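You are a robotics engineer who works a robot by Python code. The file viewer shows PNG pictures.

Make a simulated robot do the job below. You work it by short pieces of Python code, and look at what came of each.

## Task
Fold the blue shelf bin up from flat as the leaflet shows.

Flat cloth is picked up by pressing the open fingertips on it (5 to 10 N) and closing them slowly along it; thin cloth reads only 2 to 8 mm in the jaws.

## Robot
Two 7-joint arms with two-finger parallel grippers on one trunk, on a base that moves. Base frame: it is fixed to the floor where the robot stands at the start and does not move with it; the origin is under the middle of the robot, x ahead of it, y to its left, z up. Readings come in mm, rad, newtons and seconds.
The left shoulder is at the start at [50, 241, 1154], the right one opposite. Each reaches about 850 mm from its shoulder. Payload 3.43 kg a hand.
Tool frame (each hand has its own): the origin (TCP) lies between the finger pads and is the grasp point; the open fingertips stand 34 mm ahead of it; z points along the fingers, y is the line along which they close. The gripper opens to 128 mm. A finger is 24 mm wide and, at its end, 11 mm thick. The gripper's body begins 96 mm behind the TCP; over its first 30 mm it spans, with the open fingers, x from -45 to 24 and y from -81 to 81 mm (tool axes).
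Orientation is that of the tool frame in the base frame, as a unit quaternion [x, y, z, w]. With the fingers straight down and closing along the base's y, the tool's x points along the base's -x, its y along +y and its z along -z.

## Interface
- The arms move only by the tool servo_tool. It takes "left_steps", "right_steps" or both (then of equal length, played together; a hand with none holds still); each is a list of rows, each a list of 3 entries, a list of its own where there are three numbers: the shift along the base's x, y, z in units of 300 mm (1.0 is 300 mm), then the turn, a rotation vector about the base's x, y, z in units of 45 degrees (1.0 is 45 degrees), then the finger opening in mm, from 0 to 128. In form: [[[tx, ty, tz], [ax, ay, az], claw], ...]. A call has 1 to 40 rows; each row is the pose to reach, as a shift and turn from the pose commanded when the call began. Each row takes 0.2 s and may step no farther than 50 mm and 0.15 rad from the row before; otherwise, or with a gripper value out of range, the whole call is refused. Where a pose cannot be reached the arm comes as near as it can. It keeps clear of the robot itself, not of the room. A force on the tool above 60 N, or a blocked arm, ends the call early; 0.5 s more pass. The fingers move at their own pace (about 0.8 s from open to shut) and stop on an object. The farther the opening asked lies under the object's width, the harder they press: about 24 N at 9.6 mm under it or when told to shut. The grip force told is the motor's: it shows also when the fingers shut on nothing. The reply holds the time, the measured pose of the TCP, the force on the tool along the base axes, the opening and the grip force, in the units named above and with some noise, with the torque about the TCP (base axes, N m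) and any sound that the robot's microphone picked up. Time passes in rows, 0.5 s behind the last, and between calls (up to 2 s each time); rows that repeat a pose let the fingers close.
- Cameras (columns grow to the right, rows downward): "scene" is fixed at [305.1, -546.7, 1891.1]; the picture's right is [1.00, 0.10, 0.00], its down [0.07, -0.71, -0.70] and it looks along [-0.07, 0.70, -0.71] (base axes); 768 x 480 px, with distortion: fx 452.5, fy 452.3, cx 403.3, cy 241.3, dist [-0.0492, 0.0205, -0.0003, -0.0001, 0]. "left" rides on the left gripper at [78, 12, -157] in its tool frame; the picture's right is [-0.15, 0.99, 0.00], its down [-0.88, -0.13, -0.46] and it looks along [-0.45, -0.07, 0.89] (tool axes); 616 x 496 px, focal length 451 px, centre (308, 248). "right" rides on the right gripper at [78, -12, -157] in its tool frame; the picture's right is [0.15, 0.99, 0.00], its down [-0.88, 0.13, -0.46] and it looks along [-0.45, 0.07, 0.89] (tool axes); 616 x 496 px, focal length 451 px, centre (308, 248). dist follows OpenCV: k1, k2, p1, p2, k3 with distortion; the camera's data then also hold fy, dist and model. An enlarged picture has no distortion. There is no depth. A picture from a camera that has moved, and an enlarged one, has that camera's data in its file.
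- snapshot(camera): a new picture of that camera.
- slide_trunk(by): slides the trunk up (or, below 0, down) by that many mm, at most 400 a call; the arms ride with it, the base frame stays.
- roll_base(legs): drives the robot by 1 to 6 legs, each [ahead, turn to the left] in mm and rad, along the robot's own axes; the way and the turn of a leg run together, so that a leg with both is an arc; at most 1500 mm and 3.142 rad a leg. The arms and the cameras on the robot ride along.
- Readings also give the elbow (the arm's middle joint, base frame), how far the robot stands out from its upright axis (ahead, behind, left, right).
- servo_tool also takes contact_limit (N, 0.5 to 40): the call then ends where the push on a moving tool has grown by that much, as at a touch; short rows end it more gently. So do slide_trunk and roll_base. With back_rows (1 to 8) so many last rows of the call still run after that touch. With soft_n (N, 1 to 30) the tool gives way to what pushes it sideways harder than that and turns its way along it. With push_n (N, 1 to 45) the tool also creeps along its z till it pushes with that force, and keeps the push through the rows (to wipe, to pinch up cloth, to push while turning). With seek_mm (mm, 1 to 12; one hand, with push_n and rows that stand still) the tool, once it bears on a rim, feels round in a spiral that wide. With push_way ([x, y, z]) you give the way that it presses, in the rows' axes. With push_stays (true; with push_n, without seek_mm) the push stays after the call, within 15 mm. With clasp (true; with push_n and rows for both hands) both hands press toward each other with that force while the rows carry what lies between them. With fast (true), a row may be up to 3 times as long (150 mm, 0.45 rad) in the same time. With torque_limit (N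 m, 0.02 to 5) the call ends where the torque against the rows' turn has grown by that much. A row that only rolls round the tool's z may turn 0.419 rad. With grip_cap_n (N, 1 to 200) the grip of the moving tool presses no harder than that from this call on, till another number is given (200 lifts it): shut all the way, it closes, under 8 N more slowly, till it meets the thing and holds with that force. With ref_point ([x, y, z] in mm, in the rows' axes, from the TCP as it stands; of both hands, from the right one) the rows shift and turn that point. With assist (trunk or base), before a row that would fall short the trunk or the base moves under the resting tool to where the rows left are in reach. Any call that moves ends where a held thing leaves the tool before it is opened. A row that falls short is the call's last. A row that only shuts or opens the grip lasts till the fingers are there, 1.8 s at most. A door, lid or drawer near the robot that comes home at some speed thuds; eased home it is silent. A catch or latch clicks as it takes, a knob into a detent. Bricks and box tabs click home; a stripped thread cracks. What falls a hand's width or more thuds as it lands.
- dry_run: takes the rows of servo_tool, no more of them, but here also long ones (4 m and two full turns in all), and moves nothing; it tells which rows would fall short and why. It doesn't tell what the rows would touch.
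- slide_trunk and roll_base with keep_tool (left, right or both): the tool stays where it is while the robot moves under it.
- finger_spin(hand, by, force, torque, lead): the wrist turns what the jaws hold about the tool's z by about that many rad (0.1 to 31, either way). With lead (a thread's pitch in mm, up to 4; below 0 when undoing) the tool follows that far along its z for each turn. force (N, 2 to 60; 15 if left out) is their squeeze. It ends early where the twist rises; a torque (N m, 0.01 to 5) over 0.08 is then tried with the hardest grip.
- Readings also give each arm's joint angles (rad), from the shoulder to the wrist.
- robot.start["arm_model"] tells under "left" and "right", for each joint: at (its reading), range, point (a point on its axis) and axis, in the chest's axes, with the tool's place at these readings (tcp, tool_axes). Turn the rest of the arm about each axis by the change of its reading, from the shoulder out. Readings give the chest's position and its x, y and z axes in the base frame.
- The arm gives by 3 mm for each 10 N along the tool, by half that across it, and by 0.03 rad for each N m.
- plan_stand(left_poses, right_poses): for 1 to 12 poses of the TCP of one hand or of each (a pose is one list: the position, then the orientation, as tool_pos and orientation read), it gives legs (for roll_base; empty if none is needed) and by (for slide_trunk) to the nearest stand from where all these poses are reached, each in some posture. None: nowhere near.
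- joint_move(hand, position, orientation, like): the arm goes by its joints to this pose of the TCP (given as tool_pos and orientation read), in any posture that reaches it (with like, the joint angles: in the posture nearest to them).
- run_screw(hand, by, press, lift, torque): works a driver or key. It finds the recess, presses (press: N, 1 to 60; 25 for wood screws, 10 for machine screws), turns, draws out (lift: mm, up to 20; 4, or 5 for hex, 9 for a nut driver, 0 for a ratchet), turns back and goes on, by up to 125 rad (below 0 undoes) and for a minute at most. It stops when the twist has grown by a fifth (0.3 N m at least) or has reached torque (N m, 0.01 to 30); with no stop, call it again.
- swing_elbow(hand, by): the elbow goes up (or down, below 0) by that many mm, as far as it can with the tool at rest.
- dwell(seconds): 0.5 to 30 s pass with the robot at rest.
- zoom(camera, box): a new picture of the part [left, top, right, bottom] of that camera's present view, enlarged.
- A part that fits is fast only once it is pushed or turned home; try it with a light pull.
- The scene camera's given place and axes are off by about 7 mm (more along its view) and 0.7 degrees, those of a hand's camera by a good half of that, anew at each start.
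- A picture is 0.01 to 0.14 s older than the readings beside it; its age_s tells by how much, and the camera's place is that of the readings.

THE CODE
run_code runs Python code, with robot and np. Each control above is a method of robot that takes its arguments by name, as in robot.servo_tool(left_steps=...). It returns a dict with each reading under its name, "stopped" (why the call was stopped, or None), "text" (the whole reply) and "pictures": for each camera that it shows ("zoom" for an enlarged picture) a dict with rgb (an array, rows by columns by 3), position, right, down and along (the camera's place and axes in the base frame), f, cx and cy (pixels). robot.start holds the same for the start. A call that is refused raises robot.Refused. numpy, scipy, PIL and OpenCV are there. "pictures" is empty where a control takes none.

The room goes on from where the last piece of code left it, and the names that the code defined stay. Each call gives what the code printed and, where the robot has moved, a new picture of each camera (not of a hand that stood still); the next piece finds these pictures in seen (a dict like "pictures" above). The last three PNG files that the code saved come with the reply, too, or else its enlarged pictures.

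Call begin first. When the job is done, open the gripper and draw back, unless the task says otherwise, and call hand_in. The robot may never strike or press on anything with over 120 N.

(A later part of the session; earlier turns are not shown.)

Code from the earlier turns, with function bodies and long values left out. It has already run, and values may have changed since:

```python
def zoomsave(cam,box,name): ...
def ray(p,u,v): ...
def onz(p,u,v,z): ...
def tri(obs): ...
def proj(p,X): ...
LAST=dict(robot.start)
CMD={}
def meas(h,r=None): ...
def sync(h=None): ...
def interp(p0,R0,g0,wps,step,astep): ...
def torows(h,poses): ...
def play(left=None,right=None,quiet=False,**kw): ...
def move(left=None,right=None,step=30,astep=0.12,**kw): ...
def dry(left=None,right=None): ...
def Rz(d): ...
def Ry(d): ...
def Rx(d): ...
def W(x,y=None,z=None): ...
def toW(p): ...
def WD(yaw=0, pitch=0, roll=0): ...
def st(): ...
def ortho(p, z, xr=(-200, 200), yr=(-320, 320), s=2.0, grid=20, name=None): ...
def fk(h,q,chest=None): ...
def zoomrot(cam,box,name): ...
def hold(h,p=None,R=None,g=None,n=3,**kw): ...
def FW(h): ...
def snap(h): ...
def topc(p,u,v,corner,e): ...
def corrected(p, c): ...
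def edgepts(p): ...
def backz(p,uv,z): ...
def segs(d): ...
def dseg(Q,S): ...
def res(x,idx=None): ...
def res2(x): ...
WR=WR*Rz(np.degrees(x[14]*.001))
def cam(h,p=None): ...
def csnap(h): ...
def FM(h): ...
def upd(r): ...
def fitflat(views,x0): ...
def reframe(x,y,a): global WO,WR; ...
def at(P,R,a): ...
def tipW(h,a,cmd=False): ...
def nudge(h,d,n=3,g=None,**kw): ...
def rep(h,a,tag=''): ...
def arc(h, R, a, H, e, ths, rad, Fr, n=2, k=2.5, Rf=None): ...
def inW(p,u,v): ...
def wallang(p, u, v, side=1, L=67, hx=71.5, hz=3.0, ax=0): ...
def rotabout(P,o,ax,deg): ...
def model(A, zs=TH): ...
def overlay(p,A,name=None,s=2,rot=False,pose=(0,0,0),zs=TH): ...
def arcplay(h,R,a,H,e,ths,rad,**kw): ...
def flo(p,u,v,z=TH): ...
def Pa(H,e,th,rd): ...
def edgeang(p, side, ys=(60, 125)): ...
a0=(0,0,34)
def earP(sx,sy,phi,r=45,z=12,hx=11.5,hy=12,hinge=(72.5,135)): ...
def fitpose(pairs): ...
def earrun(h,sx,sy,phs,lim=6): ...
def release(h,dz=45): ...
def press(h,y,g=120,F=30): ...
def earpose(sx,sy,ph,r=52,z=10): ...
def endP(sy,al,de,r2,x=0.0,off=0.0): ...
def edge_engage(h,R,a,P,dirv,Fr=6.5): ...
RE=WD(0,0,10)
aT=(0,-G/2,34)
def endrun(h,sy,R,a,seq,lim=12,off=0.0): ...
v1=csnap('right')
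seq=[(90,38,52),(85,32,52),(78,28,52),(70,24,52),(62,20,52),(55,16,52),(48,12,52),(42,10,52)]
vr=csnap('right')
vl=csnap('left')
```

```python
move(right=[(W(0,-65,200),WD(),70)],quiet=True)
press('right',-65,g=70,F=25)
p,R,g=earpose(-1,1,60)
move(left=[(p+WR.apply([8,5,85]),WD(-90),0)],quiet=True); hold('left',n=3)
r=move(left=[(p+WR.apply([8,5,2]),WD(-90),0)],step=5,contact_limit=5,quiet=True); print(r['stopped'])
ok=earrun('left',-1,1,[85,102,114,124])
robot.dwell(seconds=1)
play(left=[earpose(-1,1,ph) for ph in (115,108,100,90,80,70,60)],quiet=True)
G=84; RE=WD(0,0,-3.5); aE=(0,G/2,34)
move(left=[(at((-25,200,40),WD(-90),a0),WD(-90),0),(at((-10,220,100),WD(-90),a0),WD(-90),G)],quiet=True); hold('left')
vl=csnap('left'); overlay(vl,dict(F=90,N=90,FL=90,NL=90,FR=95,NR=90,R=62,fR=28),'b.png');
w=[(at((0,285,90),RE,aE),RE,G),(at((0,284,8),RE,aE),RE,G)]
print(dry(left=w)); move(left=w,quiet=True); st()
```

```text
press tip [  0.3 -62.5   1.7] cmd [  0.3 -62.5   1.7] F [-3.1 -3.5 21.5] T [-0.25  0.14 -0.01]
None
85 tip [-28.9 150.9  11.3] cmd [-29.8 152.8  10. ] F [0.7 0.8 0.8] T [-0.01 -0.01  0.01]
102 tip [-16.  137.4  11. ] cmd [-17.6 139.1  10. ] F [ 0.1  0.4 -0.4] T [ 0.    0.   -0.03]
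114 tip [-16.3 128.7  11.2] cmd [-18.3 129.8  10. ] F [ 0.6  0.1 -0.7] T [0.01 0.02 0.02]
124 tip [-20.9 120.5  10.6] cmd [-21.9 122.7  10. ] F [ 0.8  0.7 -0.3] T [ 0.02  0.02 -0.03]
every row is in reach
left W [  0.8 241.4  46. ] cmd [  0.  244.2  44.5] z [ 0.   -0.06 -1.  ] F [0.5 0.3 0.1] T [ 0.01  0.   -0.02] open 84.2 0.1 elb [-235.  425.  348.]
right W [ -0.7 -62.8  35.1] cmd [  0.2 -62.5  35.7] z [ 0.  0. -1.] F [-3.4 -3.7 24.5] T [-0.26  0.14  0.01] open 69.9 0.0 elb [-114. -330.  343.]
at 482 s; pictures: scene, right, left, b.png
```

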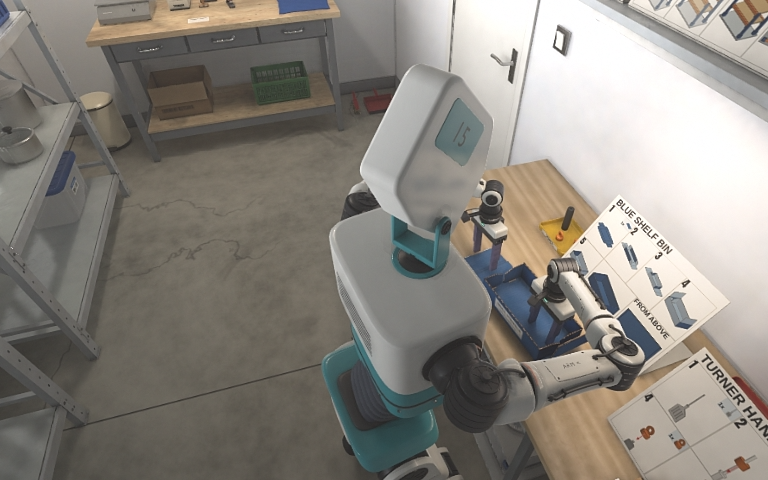

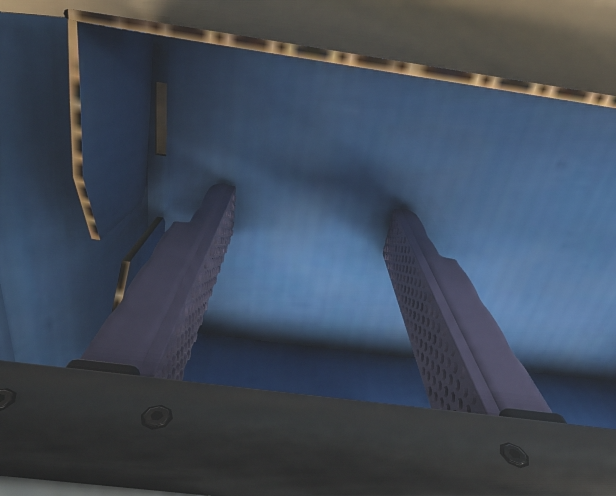

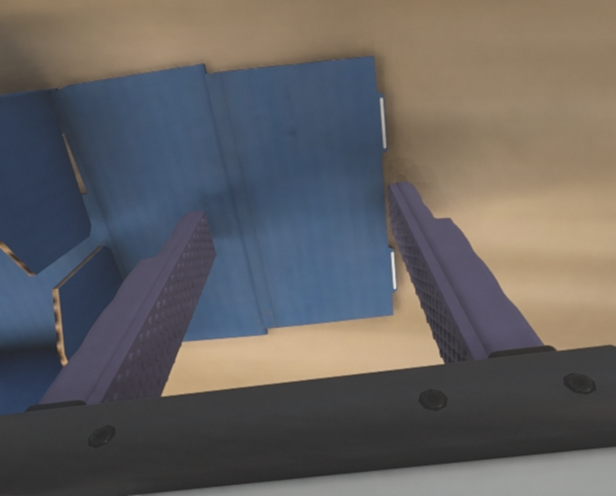

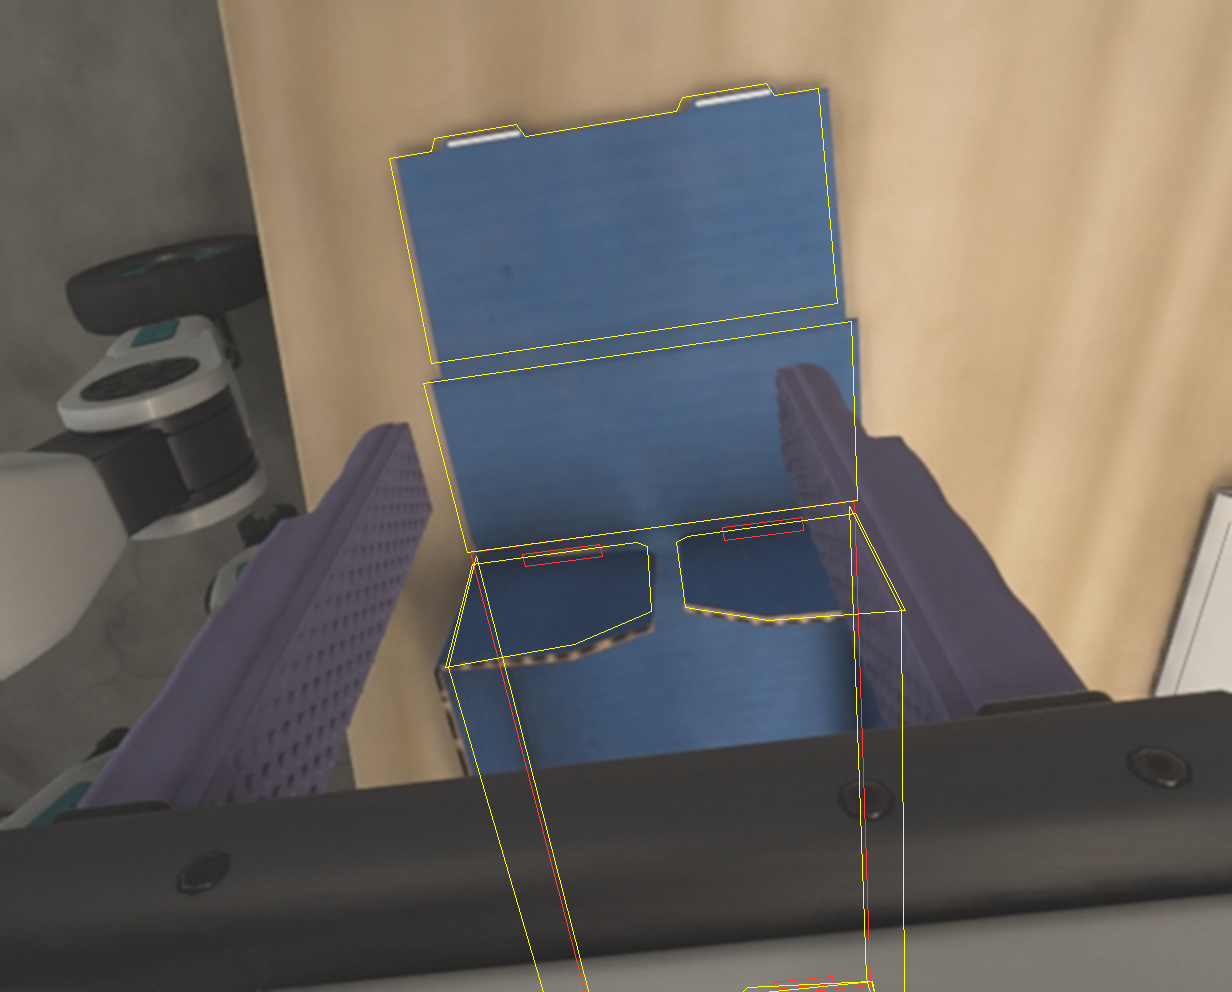

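```python
move(left=[(at((1,286,8),RE,aE),RE,G)],quiet=True)
edge_engage('left',RE,aE,(1,286),(0,-1,0),5.5)
c0=tipW('left',aE,True); H=np.array([c0[0],210,0.5]); rad=c0[1]-H[1]; print(c0,rad)
arcplay('left',RE,aE,H,(0,1,0),list(np.arange(2,25,4))+[22],rad); rep('left',aE)
arcplay('left',RE,aE,H,(0,1,0),[20,17,15,13,12,11,11,11,11,11],[rad+1,rad+2,rad+3,rad+4,rad+5,rad+6,rad+8,rad+11,rad+15,rad+17]); rep('left',aE)
move(left=[(at((0,294,60),RE,aE),RE,G),(at((0,280,90),RE,aE),RE,G)],quiet=True); hold('left')
vl=csnap('left'); overlay(vl,dict(F=90,N=90,FL=90,NL=94,FR=90,NR=90,fL=10),'a.png');
```

```text
tip [  1.8 283.8   0.2] cmd [  1.8 283.8   0.2] F [ 0.1  0.5 -0.5] T [-0.    0.01  0.01]
1 tip [  2.  283.2   0. ] cmd [  1.8 281.8  -0.8] F [-0.3  2.6  2.5] T [ 0.3  -0.02 -0.03]
2 tip [  1.9 283.1   0. ] cmd [  1.8 280.8  -0.8] F [0.5 2.5 2.9] T [ 0.25  0.04 -0.07]
3 tip [  2.  283.1   0. ] cmd [  1.8 279.8  -0.8] F [-0.6  3.2  4.8] T [0.41 0.06 0.  ]
4 tip [  1.8 283.    0.1] cmd [  1.8 278.8  -0.8] F [-0.2  3.9  5. ] T [ 0.41  0.02 -0.05]
5 tip [  1.7 278.6   0. ] cmd [  1.8 277.8  -0.8] F [0.2 2.9 3.2] T [ 0.23  0.04 -0.05]
6 tip [  1.6 278.4  -0. ] cmd [  1.8 276.8  -0.8] F [0.4 4.5 4.9] T [ 0.41  0.04 -0.04]
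7 tip [  1.6 278.4  -0.1] cmd [  1.8 275.8  -0.8] F [-0.2  4.   4.7] T [ 0.38  0.03 -0.02]
8 tip [  0.9 278.5  -0.1] cmd [  1.8 274.8  -0.8] F [0.7 5.2 2.9] T [ 0.3   0.04 -0.07]
9 tip [  0.8 278.5  -0.1] cmd [  1.8 273.8  -0.8] F [0.2 5.7 3.8] T [ 0.37  0.07 -0.05]
10 tip [  0.7 278.3  -0.1] cmd [  1.8 272.8  -0.8] F [-0.4  6.7  3.4] T [ 0.45  0.06 -0.05]
11 tip [  1.7 278.   -0.4] cmd [  1.8 271.8  -0.8] F [0.2 8.3 3.8] T [ 0.54  0.05 -0.03]
12 tip [  1.6 277.9  -0.5] cmd [  1.8 270.8  -0.8] F [-0.9 10.   3.8] T [ 0.53  0.03 -0.08]
[  1.842 270.829  -0.753] 60.82913645867086
 tip [  1.1 274.1  22.8] cmd [  1.8 266.4  23.3] F [-0.5 11.8  2.5] T [ 0.53 -0.02  0.  ]
 tip [  0.8 286.4  13. ] cmd [  1.8 286.4  15.4] F [ 0.5 -0.7  0.7] T [ 0.   -0.04  0.06]
at 501 s; pictures: scene, left, a.png
```

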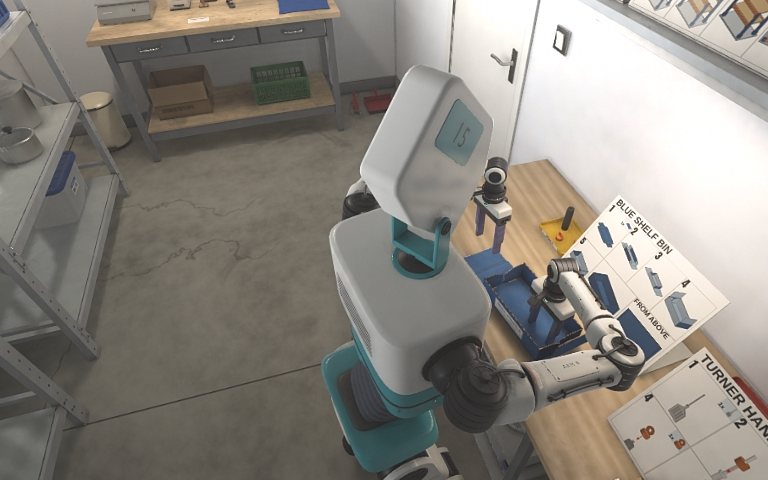

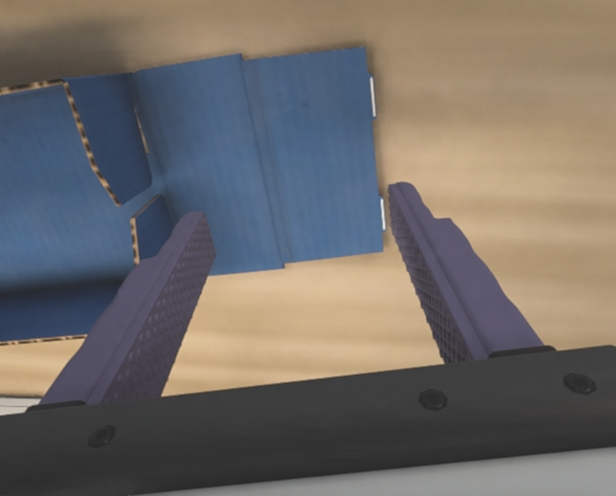

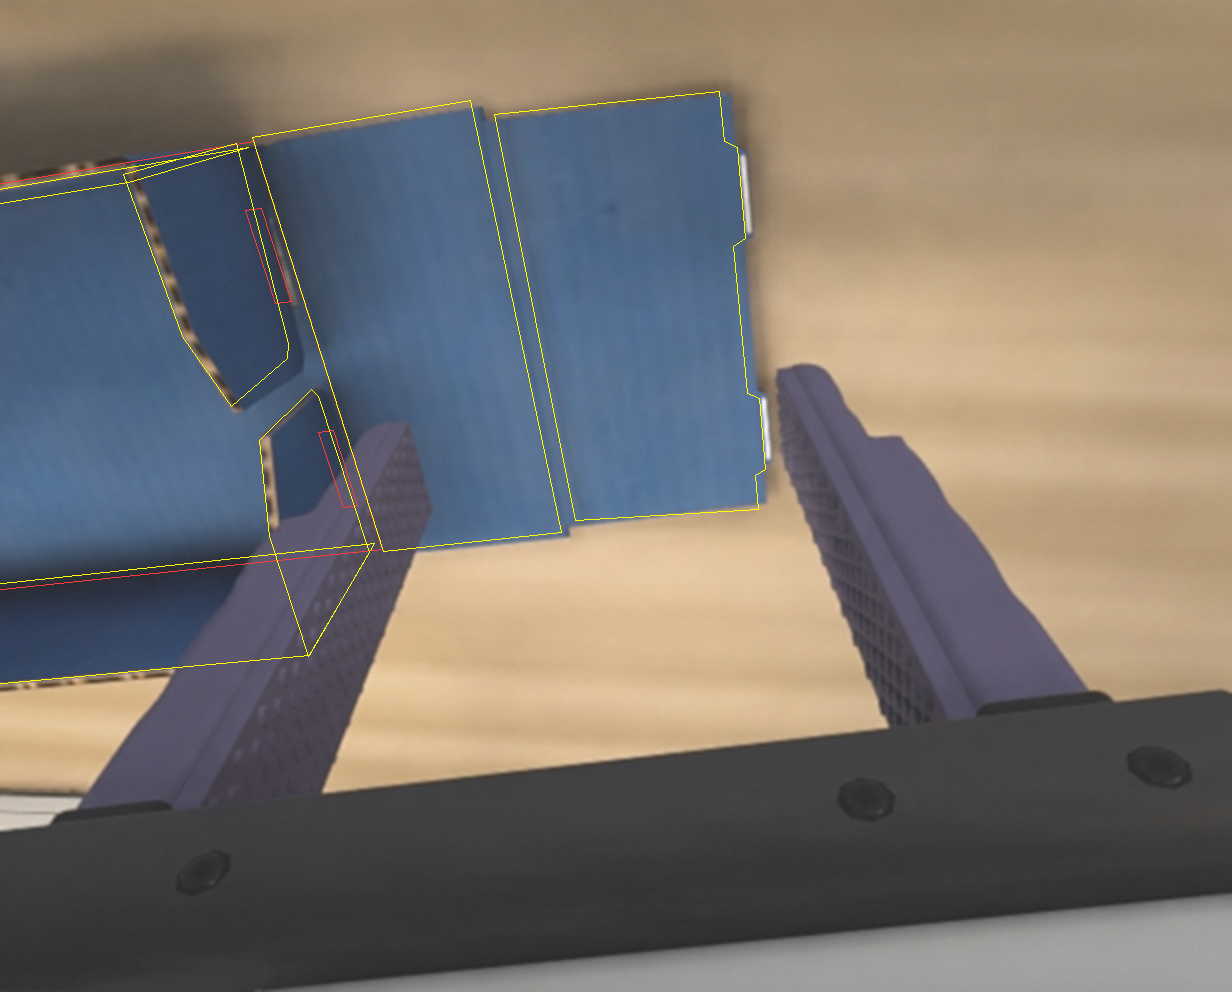

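```python
G=56; RE=WD(0,0,-10); aT=(0,G/2,34); aE=(0,G/2,27)
move(left=[(at((1,291,70),RE,aT),RE,G),(at((1,289,12),RE,aT),RE,G)],quiet=True)
r=move(left=[(at((1,288,2),RE,aT),RE,G)],step=2,contact_limit=3,quiet=True); print(r['stopped']); hold('left'); rep('left',aT)
for i in range(18):
    nudge('left',(0,-1,0)); F=FM('left')
    if F[1]>1: rep('left',aE,i)
    if F[1]-0.8*max(F[2],0)>3.5: break
c0=tipW('left',aE,True); H=np.array([c0[0],210,1]); d=c0-H; rad=np.hypot(d[1],d[2]); th=np.degrees(np.arctan2(d[2],d[1])); print(rad,th)
rad=arc('left',RE,aE,H,(0,1,0),np.arange(th+4,50,5),rad,4)
```

```text
stopped in row 6 (left hand): the force on the tool changed by as much as was asked; the commanded pose now lies on the row's line, as far along as the tool got
 tip [  0.8 288.3   1.4] cmd [  0.7 288.2   1.4] F [-0.1  0.2 -0.3] T [ 0.04 -0.01  0.  ]
10 tip [ -1.3 281.1   8.8] cmd [  0.7 278.5   8.3] F [1.1 2.4 0.1] T [ 0.09 -0.05  0.  ]
11 tip [ -1.3 280.7   8.8] cmd [  0.7 277.5   8.3] F [ 0.   3.6 -0.4] T [ 0.15 -0.03 -0.01]
67.88075257351367 6.153784795190292
th 10 cmdrad 67.9 meas th 10.0 rad 70.7 Fr 3.8 Ft -0.9 
th 15 cmdrad 67.8 meas th 14.7 rad 70.4 Fr 4.5 Ft -0.6 
th 20 cmdrad 67.9 meas th 20.0 rad 72.3 Fr 4.9 Ft -0.9 
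th 25 cmdrad 68.2 meas th 25.5 rad 72.1 Fr 6.7 Ft -1.3 
th 30 cmdrad 68.8 meas th 29.9 rad 73.4 Fr 6.1 Ft -1.7 
th 35 cmdrad 69.3 meas th 34.1 rad 72.6 Fr 5.3 Ft -2.6 
th 40 cmdrad 69.6 meas th 38.7 rad 73.6 Fr 5.8 Ft -1.5 
th 45 cmdrad 70.1 meas th 44.6 rad 72.7 Fr 3.1 Ft -1.7
at 518 s; pictures: scene, left
```

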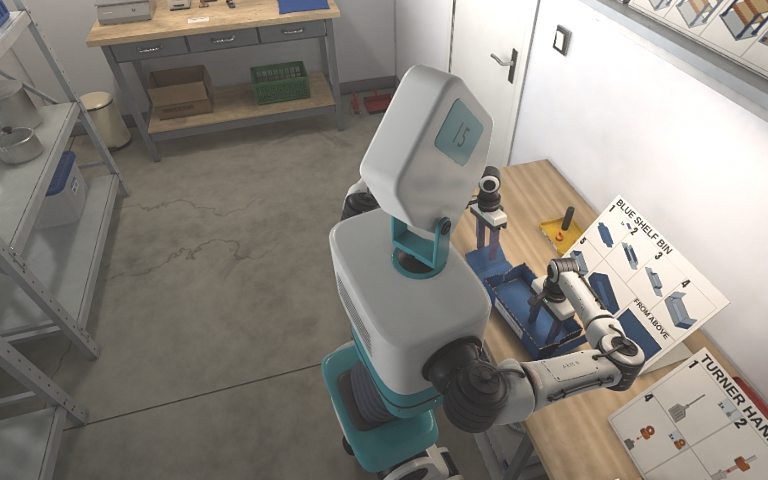

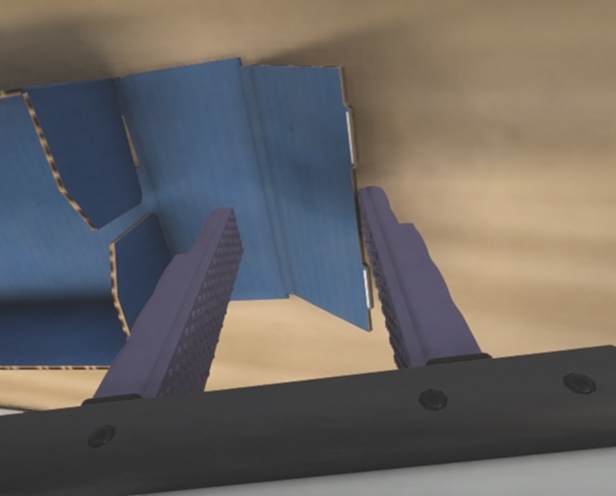

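```python
ok=endrun('left',1,RE,aE,[(3,48,69.5),(8,50,69),(14,50,68.5),(22,50,68.5),(30,50,68),(40,48,67.5),(50,45,66)],lim=9)
if ok: ok=endrun('left',1,RE,aT,[(60,42,56),(70,40,54),(80,40,52),(90,38,52),(90,44,52)],lim=9,off=1.7)
hold('left',n=6); v1=csnap('left'); st()
overlay(v1,dict(F=90,N=90,FL=90,NL=92,FR=90,NR=90,L=90,fL=44),'a.png')
if ok:
    robot.dwell(seconds=4)
    seq=[(90,38,52),(85,32,52),(78,28,52),(70,24,52),(62,20,52),(55,16,52)]
    move(left=[(at(endP(1,*s,off=1.7),RE,aT),RE,None) for s in seq],step=6,quiet=True); hold('left'); rep('left',aT)
    move(left=[(CMD['left'][0]+WR.apply([0,0,60]),None,None)],step=10,quiet=True); hold('left')
    vl=csnap('left'); overlay(vl,dict(F=90,N=90,FL=90,NL=92,FR=90,NR=90,L=62,fL=24),'b.png');
```

```text
(3, 48, 69.5) tip [ -1.4 255.1  59.8] cmd [ -0.  253.6  58.7] F [-0.2  3.5  1.8] T [ 0.13 -0.   -0.03]
(8, 50, 69) tip [ -2.3 246.3  71.3] cmd [ -0.  245.9  69.4] F [0.2 2.7 1.1] T [0.09 0.02 0.03]
(14, 50, 68.5) tip [ -1.5 237.2  80.1] cmd [ -0.  237.9  79.7] F [-0.   1.3  0.9] T [0.04 0.02 0.04]
(22, 50, 68.5) tip [ -2.  226.4  93.3] cmd [ -0.  226.   92.7] F [-0.8  0.2 -0.6] T [0.03 0.02 0.01]
(30, 50, 68) tip [  0.2 212.6 105.1] cmd [  0.  212.3 103.5] F [0.5 0.6 0.2] T [ 0.03 -0.05  0.05]
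(40, 48, 67.5) tip [ -1.6 195.6 114.5] cmd [ -0.  195.7 114.1] F [1.2 1.2 0.7] T [ 0.05 -0.04 -0.03]
(50, 45, 66) tip [ -0.3 179.2 121.6] cmd [ -0.  178.9 121.1] F [ 0.9  0.7 -0.4] T [ 0.06  0.   -0.01]
(60, 42, 56) tip [ -0.7 163.  118.8] cmd [ -0.  164.5 117.6] F [-1.   0.7  0.4] T [0.05 0.03 0.01]
(70, 40, 54) tip [ -1.9 145.3 120.5] cmd [ -0.  146.4 119. ] F [-0.   0.4  0.8] T [ 0.07 -0.02  0.  ]
(80, 40, 52) tip [ -0.4 126.9 118.4] cmd [ -0.  126.8 116.8] F [0.3 0.3 0.1] T [ 0.03 -0.01  0.01]
(90, 38, 52) tip [ -1.6 108.8 114.3] cmd [  0.  108.3 114. ] F [ 0.6 -1.2  0.5] T [ 0.04 -0.05 -0.03]
(90, 44, 52) tip [ -1.8 103.7 111.4] cmd [  0.  104.1 110.6] F [-1.2  0.5 -0.3] T [0.07 0.03 0.05]
left W [ -1.3  82.  149.5] cmd [  0.   82.4 148.9] z [-0.   -0.17 -0.99] F [-0.5  1.   0.2] T [0.07 0.03 0.01] open 56.2 0.1 elb [-173.  364.  368.]
right W [ -0.3 -62.6  35.1] cmd [  0.2 -62.5  35.7] z [ 0.  0. -1.] F [-2.1 -2.9 24.5] T [-0.29  0.15  0.03] open 69.9 0.6 elb [-113. -334.  340.]
 tip [ -1.6 198.4 107.4] cmd [ -0.  198.3 107.8] F [-0.1 -0.1 -0.1] T [-0.04 -0.02  0.01]
at 543 s; pictures: scene, left, a.png, b.png
```

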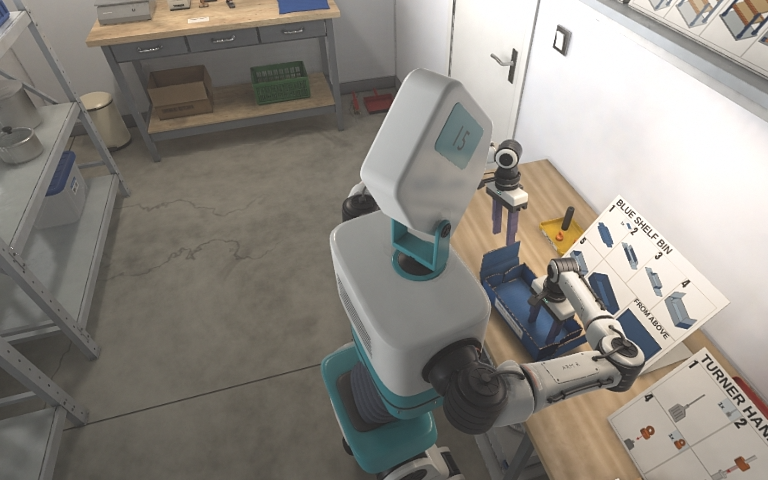

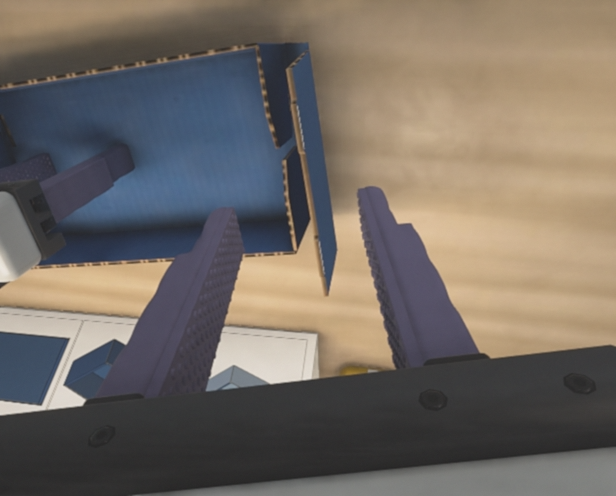

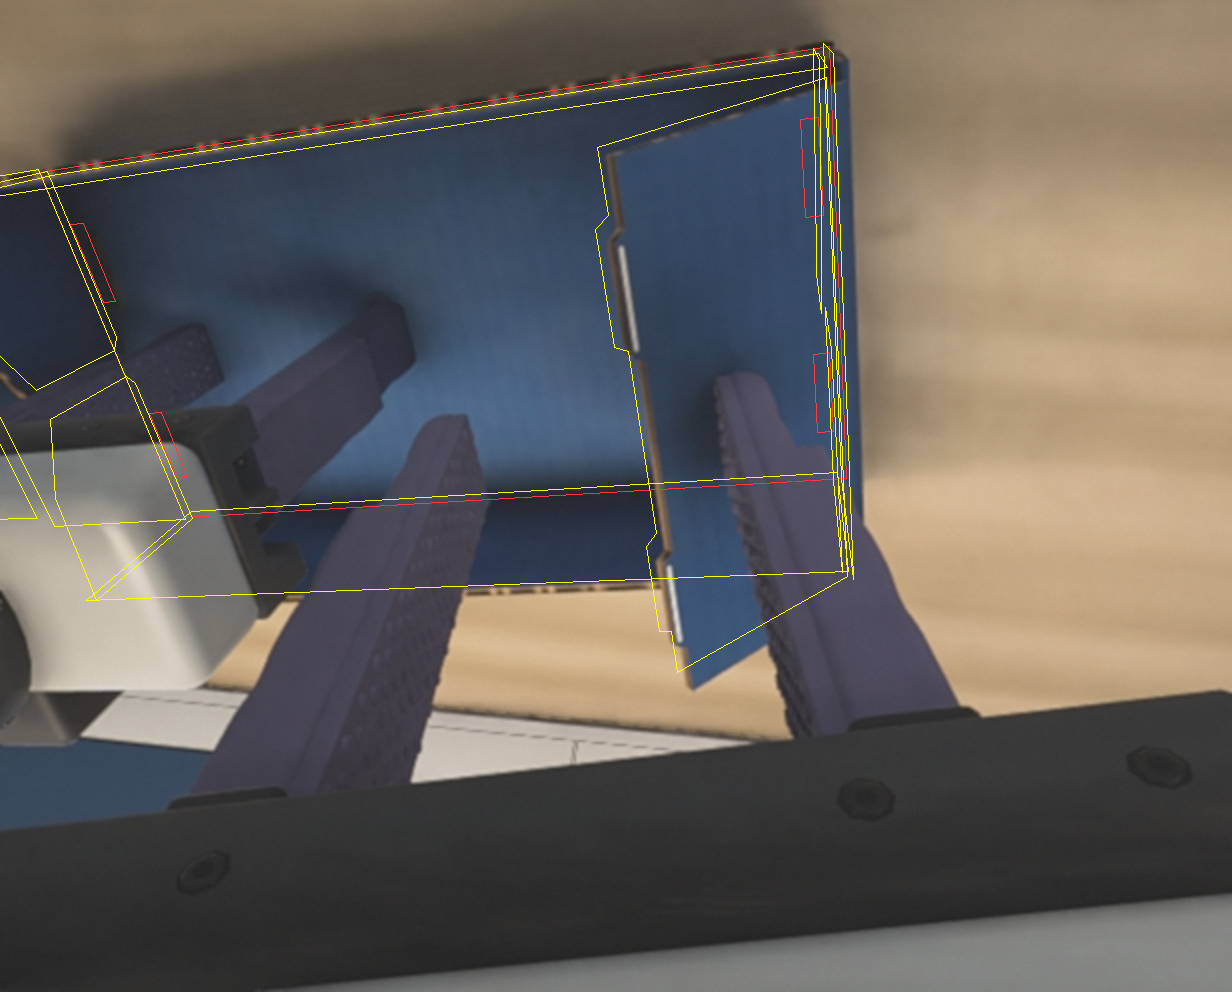

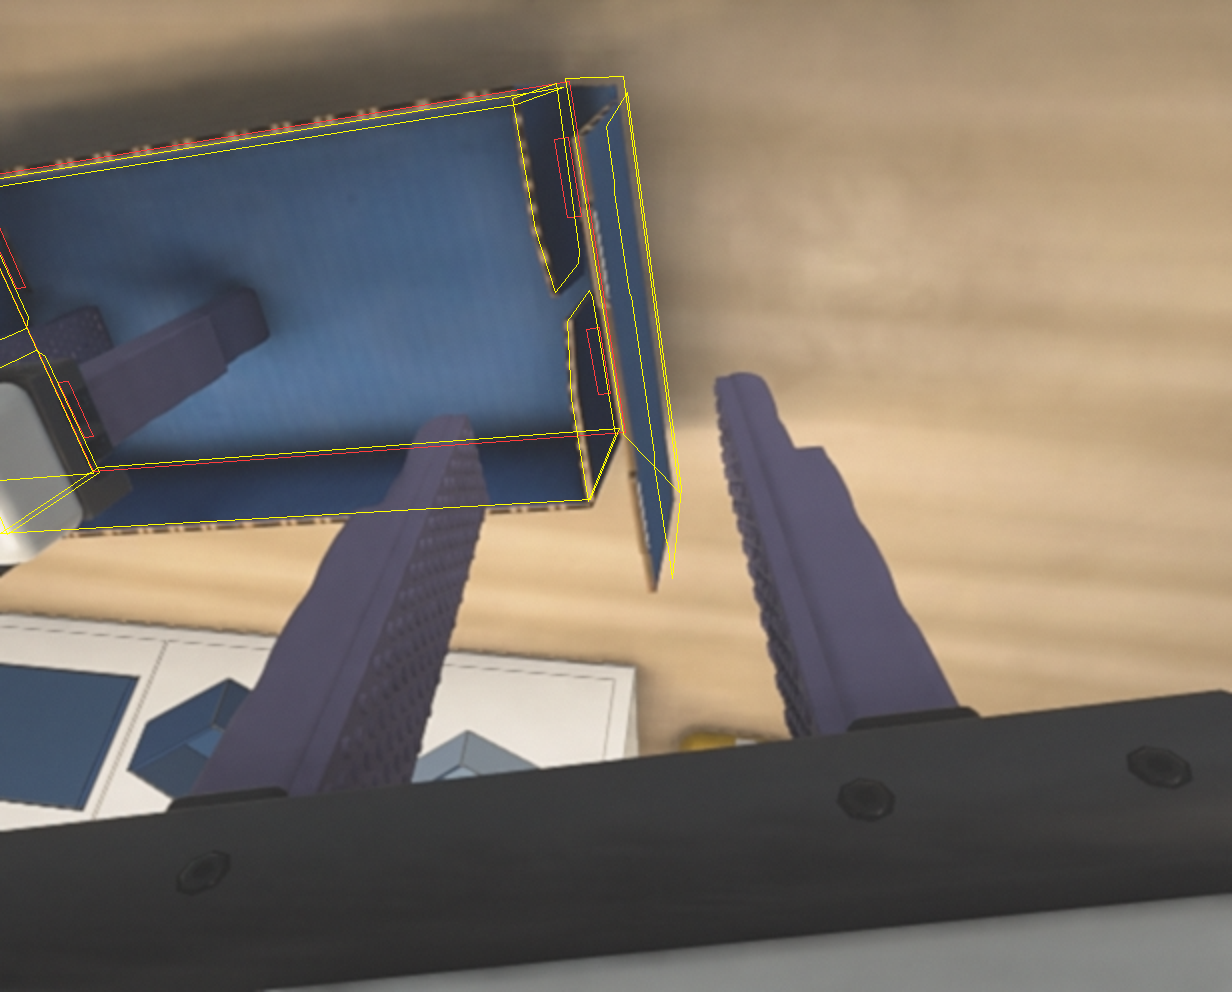

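```python
def rollpose(sy,y,z,g,x=0.0,tilt=0):
    R=WD(0,0,-sy*tilt); return (at((x,sy*y,z),R,(0,-sy*g/2,34)),R,g)
def rollrun(h,sy,seq,lim=10,dy=0.0,n=2):
    for y,z,g in seq:
        p,R,g=rollpose(sy,y+dy,z,g)
        r=move(**{h:[(p,R,g)]*n},step=6,quiet=True); rep(h,(0,-sy*LAST[h+'_opening']/2,34),((y,z,g),LAST[h+'_opening'],LAST[h+'_grip_force']))
        snd=[l for l in r['text'].split('\n') if 'sound' in l or 'click' in l or 'heard' in l]
        if snd: print(snd)
        if r['stopped'] or np.linalg.norm(FM(h))>lim: print('STOP',r['stopped']); return False
    return True
move(left=[rollpose(1,200,165,75),rollpose(1,200,110,75)],quiet=True)
ok=rollrun('left',1,[(175,110,75),(150,113,75),(128,114,75),(112,108,75),(100,96,75),(93,84,75),(91,74,75)])
v1=csnap('left'); overlay(v1,dict(F=90,N=90,FL=90,NL=92,FR=90,NR=90,L=90,fL=90,R=62,fR=24),'a.png');
```

```text
((175, 110, 75), 75.2, 0.1) tip [ -1.6 175.1 111.1] cmd [ -0.  174.9 110. ] F [ 0.1  0.  -0.3] T [0.03 0.01 0.02]
((150, 113, 75), 75.2, 0.1) tip [ -0.7 149.  114.6] cmd [ -0.  149.9 113. ] F [-0.4 -0.  -0.7] T [ 0.04 -0.01 -0.03]
((128, 114, 75), 75.1, 0.0) tip [ -1.  129.2 114.4] cmd [  0.  127.9 114. ] F [ 0.2  1.3 -0.2] T [ 0.03 -0.01 -0.01]
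((112, 108, 75), 74.7, 0.0) tip [ -1.4 112.1 108.8] cmd [  0.  112.1 108. ] F [-0.5  2.1 -0.7] T [ 0.05  0.01 -0.01]
((100, 96, 75), 74.6, 0.2) tip [  0.  100.4  97. ] cmd [  0.  100.2  96. ] F [-0.9  2.6  1.5] T [ 0.03  0.02 -0.05]
((93, 84, 75), 74.7, 0.0) tip [-0.4 93.3 85. ] cmd [ 0.  93.2 84. ] F [0.5 1.9 1.1] T [ 0.03 -0.03  0.02]
((91, 74, 75), 74.8, 0.1) tip [-1.3 90.3 75.6] cmd [ 0.  91.1 74. ] F [-0.5  1.5  1.8] T [-0.    0.01 -0.04]
at 552 s; pictures: scene, left, a.png
```

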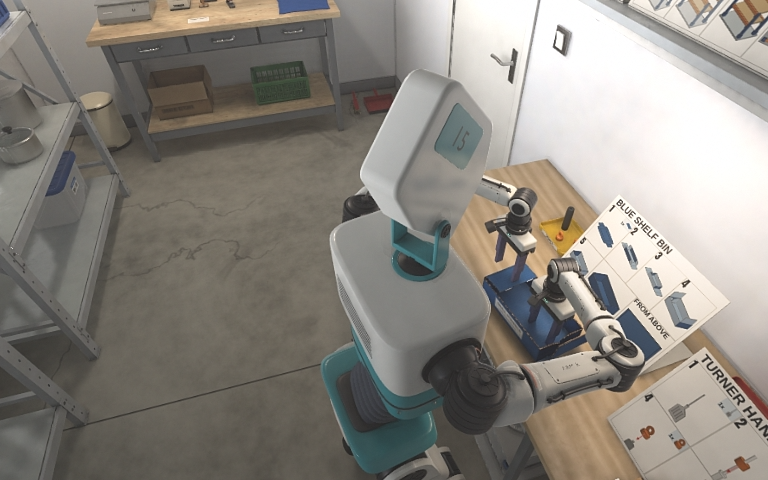

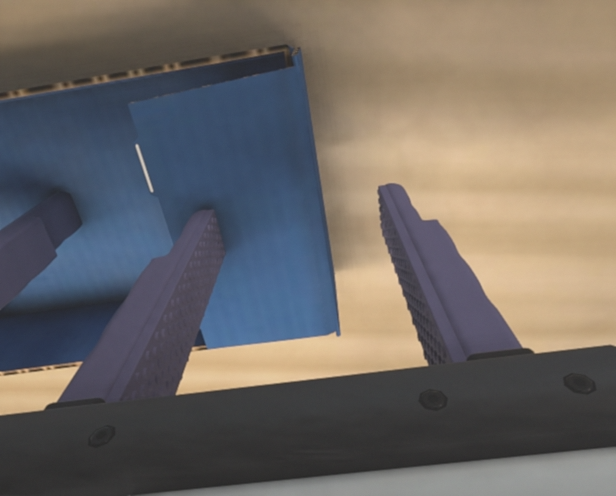

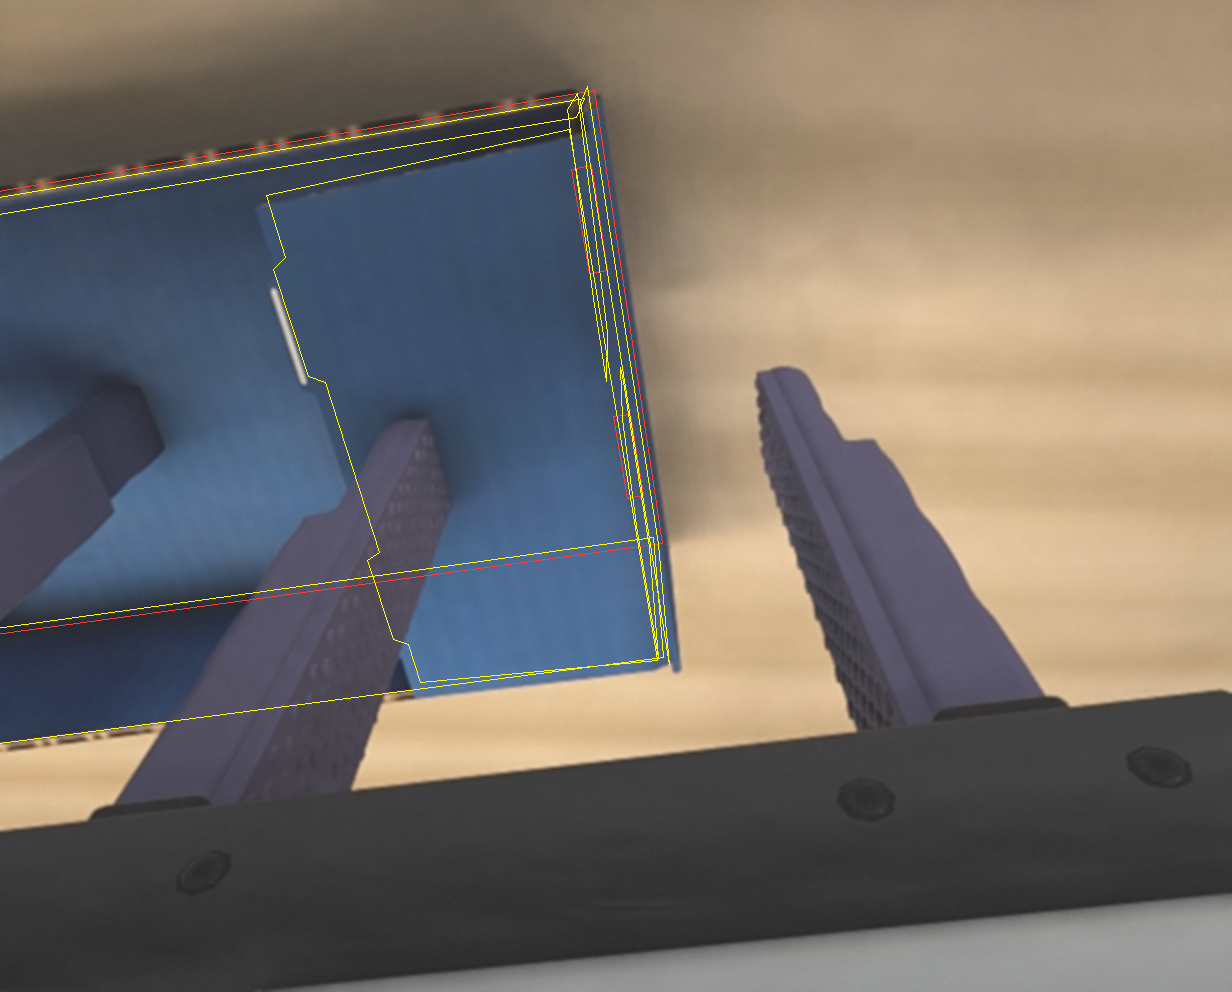

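```python
ok=rollrun('left',1,[(91,64,68),(92,56,58),(94,48,50),(98,40,45),(103,33,39),(110,27,32)],n=3)
v1=csnap('left'); overlay(v1,dict(F=90,N=90,FL=90,NL=90,FR=90,NR=90,L=90,fL=150,R=62,fR=24),'a.png');
```

```text
((91, 64, 68), 68.1, 0.6) tip [-2.  90.5 66. ] cmd [-0.  90.9 64. ] F [1.6 0.1 2.4] T [-0.1   0.01  0.02]
((92, 56, 58), 58.0, 0.0) tip [-0.9 91.  58.8] cmd [-0. 92. 56.] F [-0.8 -0.2  2.9] T [-0.08  0.02 -0.02]
((94, 48, 50), 50.1, 0.8) tip [-1.8 93.5 49.3] cmd [-0. 94. 48.] F [-0.6 -1.   2.3] T [-0.07  0.03  0.  ]
((98, 40, 45), 45.3, 0.1) tip [-0.3 99.  40.1] cmd [ 0.  97.8 40. ] F [ 0.3 -0.7  1.7] T [-0.04 -0.03  0.01]
((103, 33, 39), 39.7, 0.7) tip [ -2.2 102.4  34.3] cmd [ -0.  102.6  33. ] F [ 0.  -1.2  1.5] T [-0.12  0.01 -0.04]
((110, 27, 32), 32.0, 1.0) tip [ -0.3 108.9  29.2] cmd [ -0. 110.  27.] F [ 1.1 -1.   2. ] T [-0.1   0.    0.02]
at 558 s; pictures: scene, left, a.png
```

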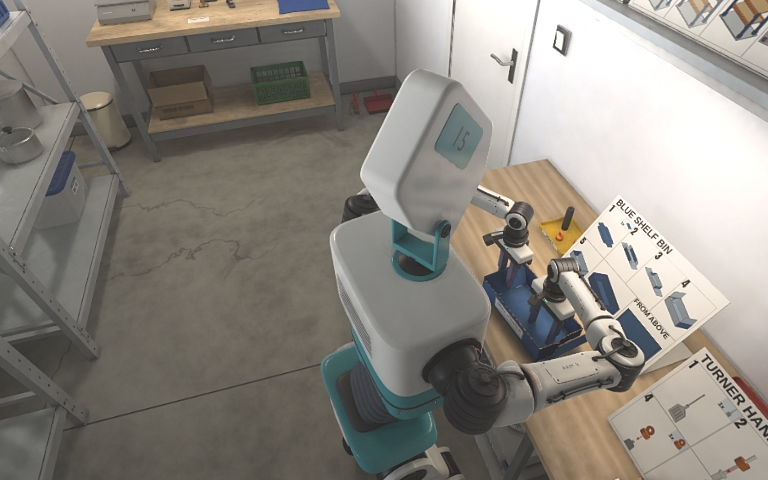

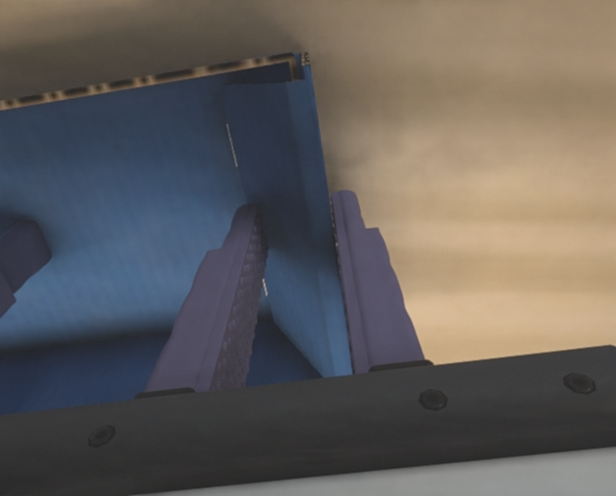

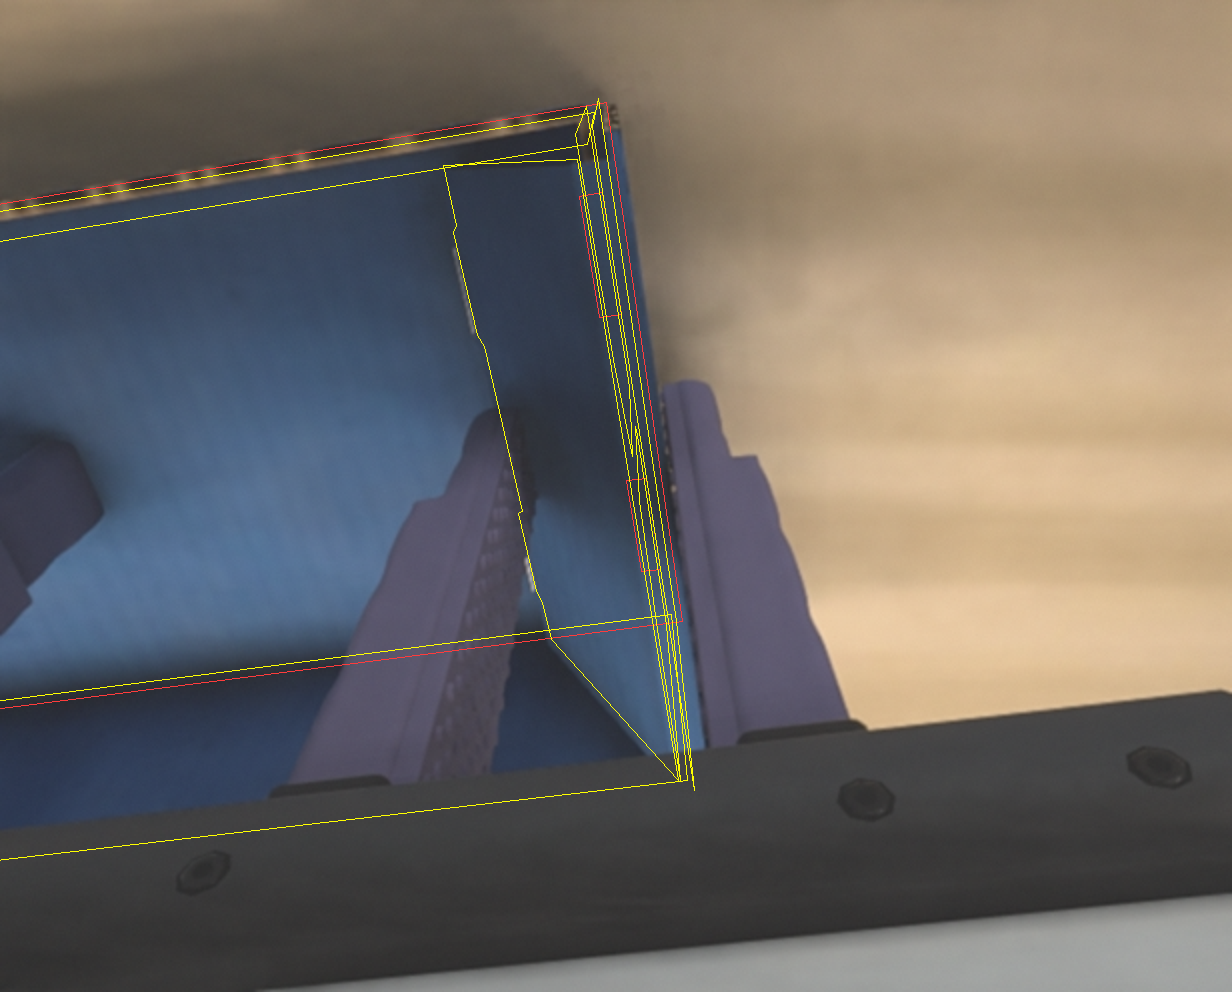

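```python
def rollrun(h,sy,seq,lim=10,dy=0.0,n=2):
    for y,z,g in seq:
        p,R,g=rollpose(sy,y+dy,z,g)
        r=move(**{h:[(p,R,g)]*n},step=6,quiet=True); rep(h,(0,-sy*LAST[h+'_opening']/2,34),((y,z,g),LAST[h+'_opening'],LAST[h+'_grip_force']))
        extra=[l for l in r['text'].split('\n') if not any(l.startswith(k) for k in ('time_s','left_','right_','trunk travel','robot x','stands out','chest ','left joints','right joints'))]
        if extra: print('   >>',extra)
        if r['stopped'] or np.linalg.norm(FM(h))>lim: print('STOP',r['stopped']); return False
    return True
ok=rollrun('left',1,[(116,23,26),(121,21,21),(126,20,16),(130,20,12)],n=3)
v1=csnap('left'); zoomsave('left',[200,30,400,330],'a.png');
```

```text
((116, 23, 26), 26.4, 0.8) tip [ -0.7 114.4  25.3] cmd [  0.  115.8  23. ] F [-0.1 -0.6  0.9] T [-0.06  0.04  0.03]
((121, 21, 21), 23.9, 7.3) tip [ -0.2 116.6  23.7] cmd [ -0.  119.6  21. ] F [-1.3 -3.2  2.8] T [-0.33  0.07 -0.01]
((126, 20, 16), 22.2, 14.7) tip [ -0.4 117.9  23.7] cmd [ -0.  122.9  20. ] F [-1.9 -6.2  4.8] T [-0.53  0.06  0.06]
((130, 20, 12), 20.3, 20.3) tip [ -0.8 120.   23.8] cmd [  0.  125.9  20. ] F [-1.4 -7.5  6.3] T [-0.65  0.02  0.08]
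at 562 s; pictures: scene, left, a.png
```

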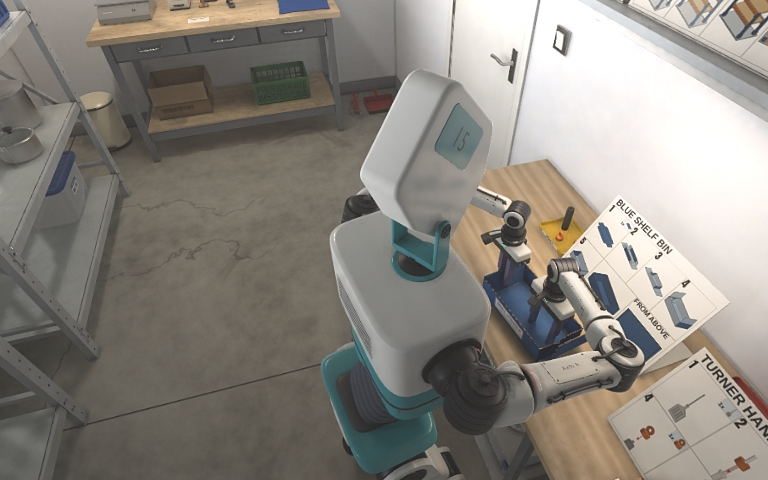

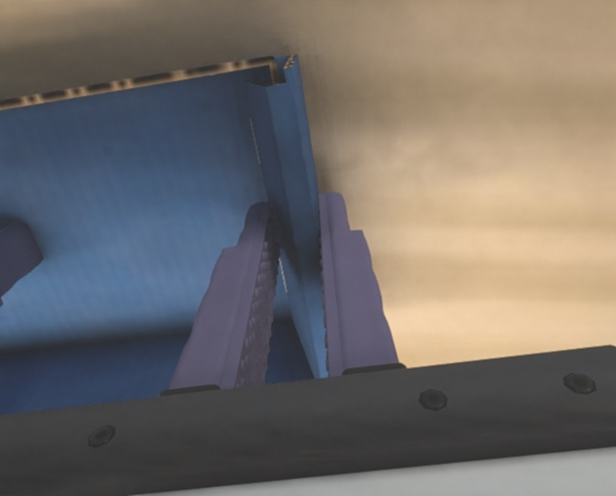

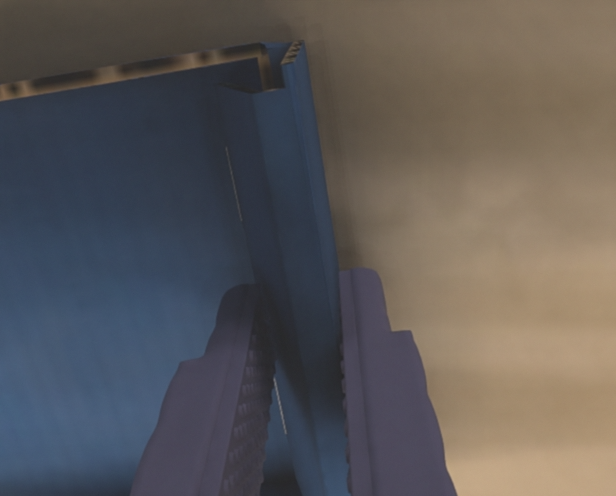

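```python
ok=rollrun('left',1,[(116,23,26),(112,22,31),(110,11,33)],n=3)
zoomsave('left',[200,30,400,330],'a.png')
if ok: ok=rollrun('left',1,[(115,11,27),(120,12,22),(124,13,17),(128,13.5,12)],n=3,lim=14)
zoomsave('left',[200,30,400,330],'b.png');
```

```text
((116, 23, 26), 26.5, 0.7) tip [ -1.1 114.9  23.1] cmd [ -0.  115.8  23. ] F [-0.1 -1.   0.2] T [-0.05 -0.03 -0.03]
((112, 22, 31), 30.7, 0.2) tip [ -1.5 111.8  23. ] cmd [  0.  112.2  22. ] F [ 0.6 -0.9  0.7] T [-0.04 -0.01  0.  ]
((110, 11, 33), 32.9, 0.5) tip [ -1.2 108.2  11.6] cmd [ -0. 110.  11.] F [ 0.1 -0.6  0.6] T [-0.03 -0.01 -0.01]
((115, 11, 27), 27.9, 1.6) tip [ -0.5 112.4  11.9] cmd [ -0.  114.6  11. ] F [ 0.2 -1.5 -0. ] T [-0.13 -0.02 -0.01]
((120, 12, 22), 24.7, 5.6) tip [ -0.  116.6  14. ] cmd [ -0.  118.6  12. ] F [ 0.5 -4.2  0.9] T [-0.36  0.14 -0.02]
((124, 13, 17), 20.9, 10.5) tip [ -0.9 119.4  15.1] cmd [ -0. 122.  13.] F [ 0.4 -4.   0.4] T [-0.53  0.08  0.06]
((128, 13.5, 12), 15.9, 11.6) tip [ -1.  123.4  15.4] cmd [  0.  126.   13.5] F [ 0.9 -4.2  0.8] T [-0.41  0.01  0.05]
at 568 s; pictures: scene, left, a.png, b.png
```

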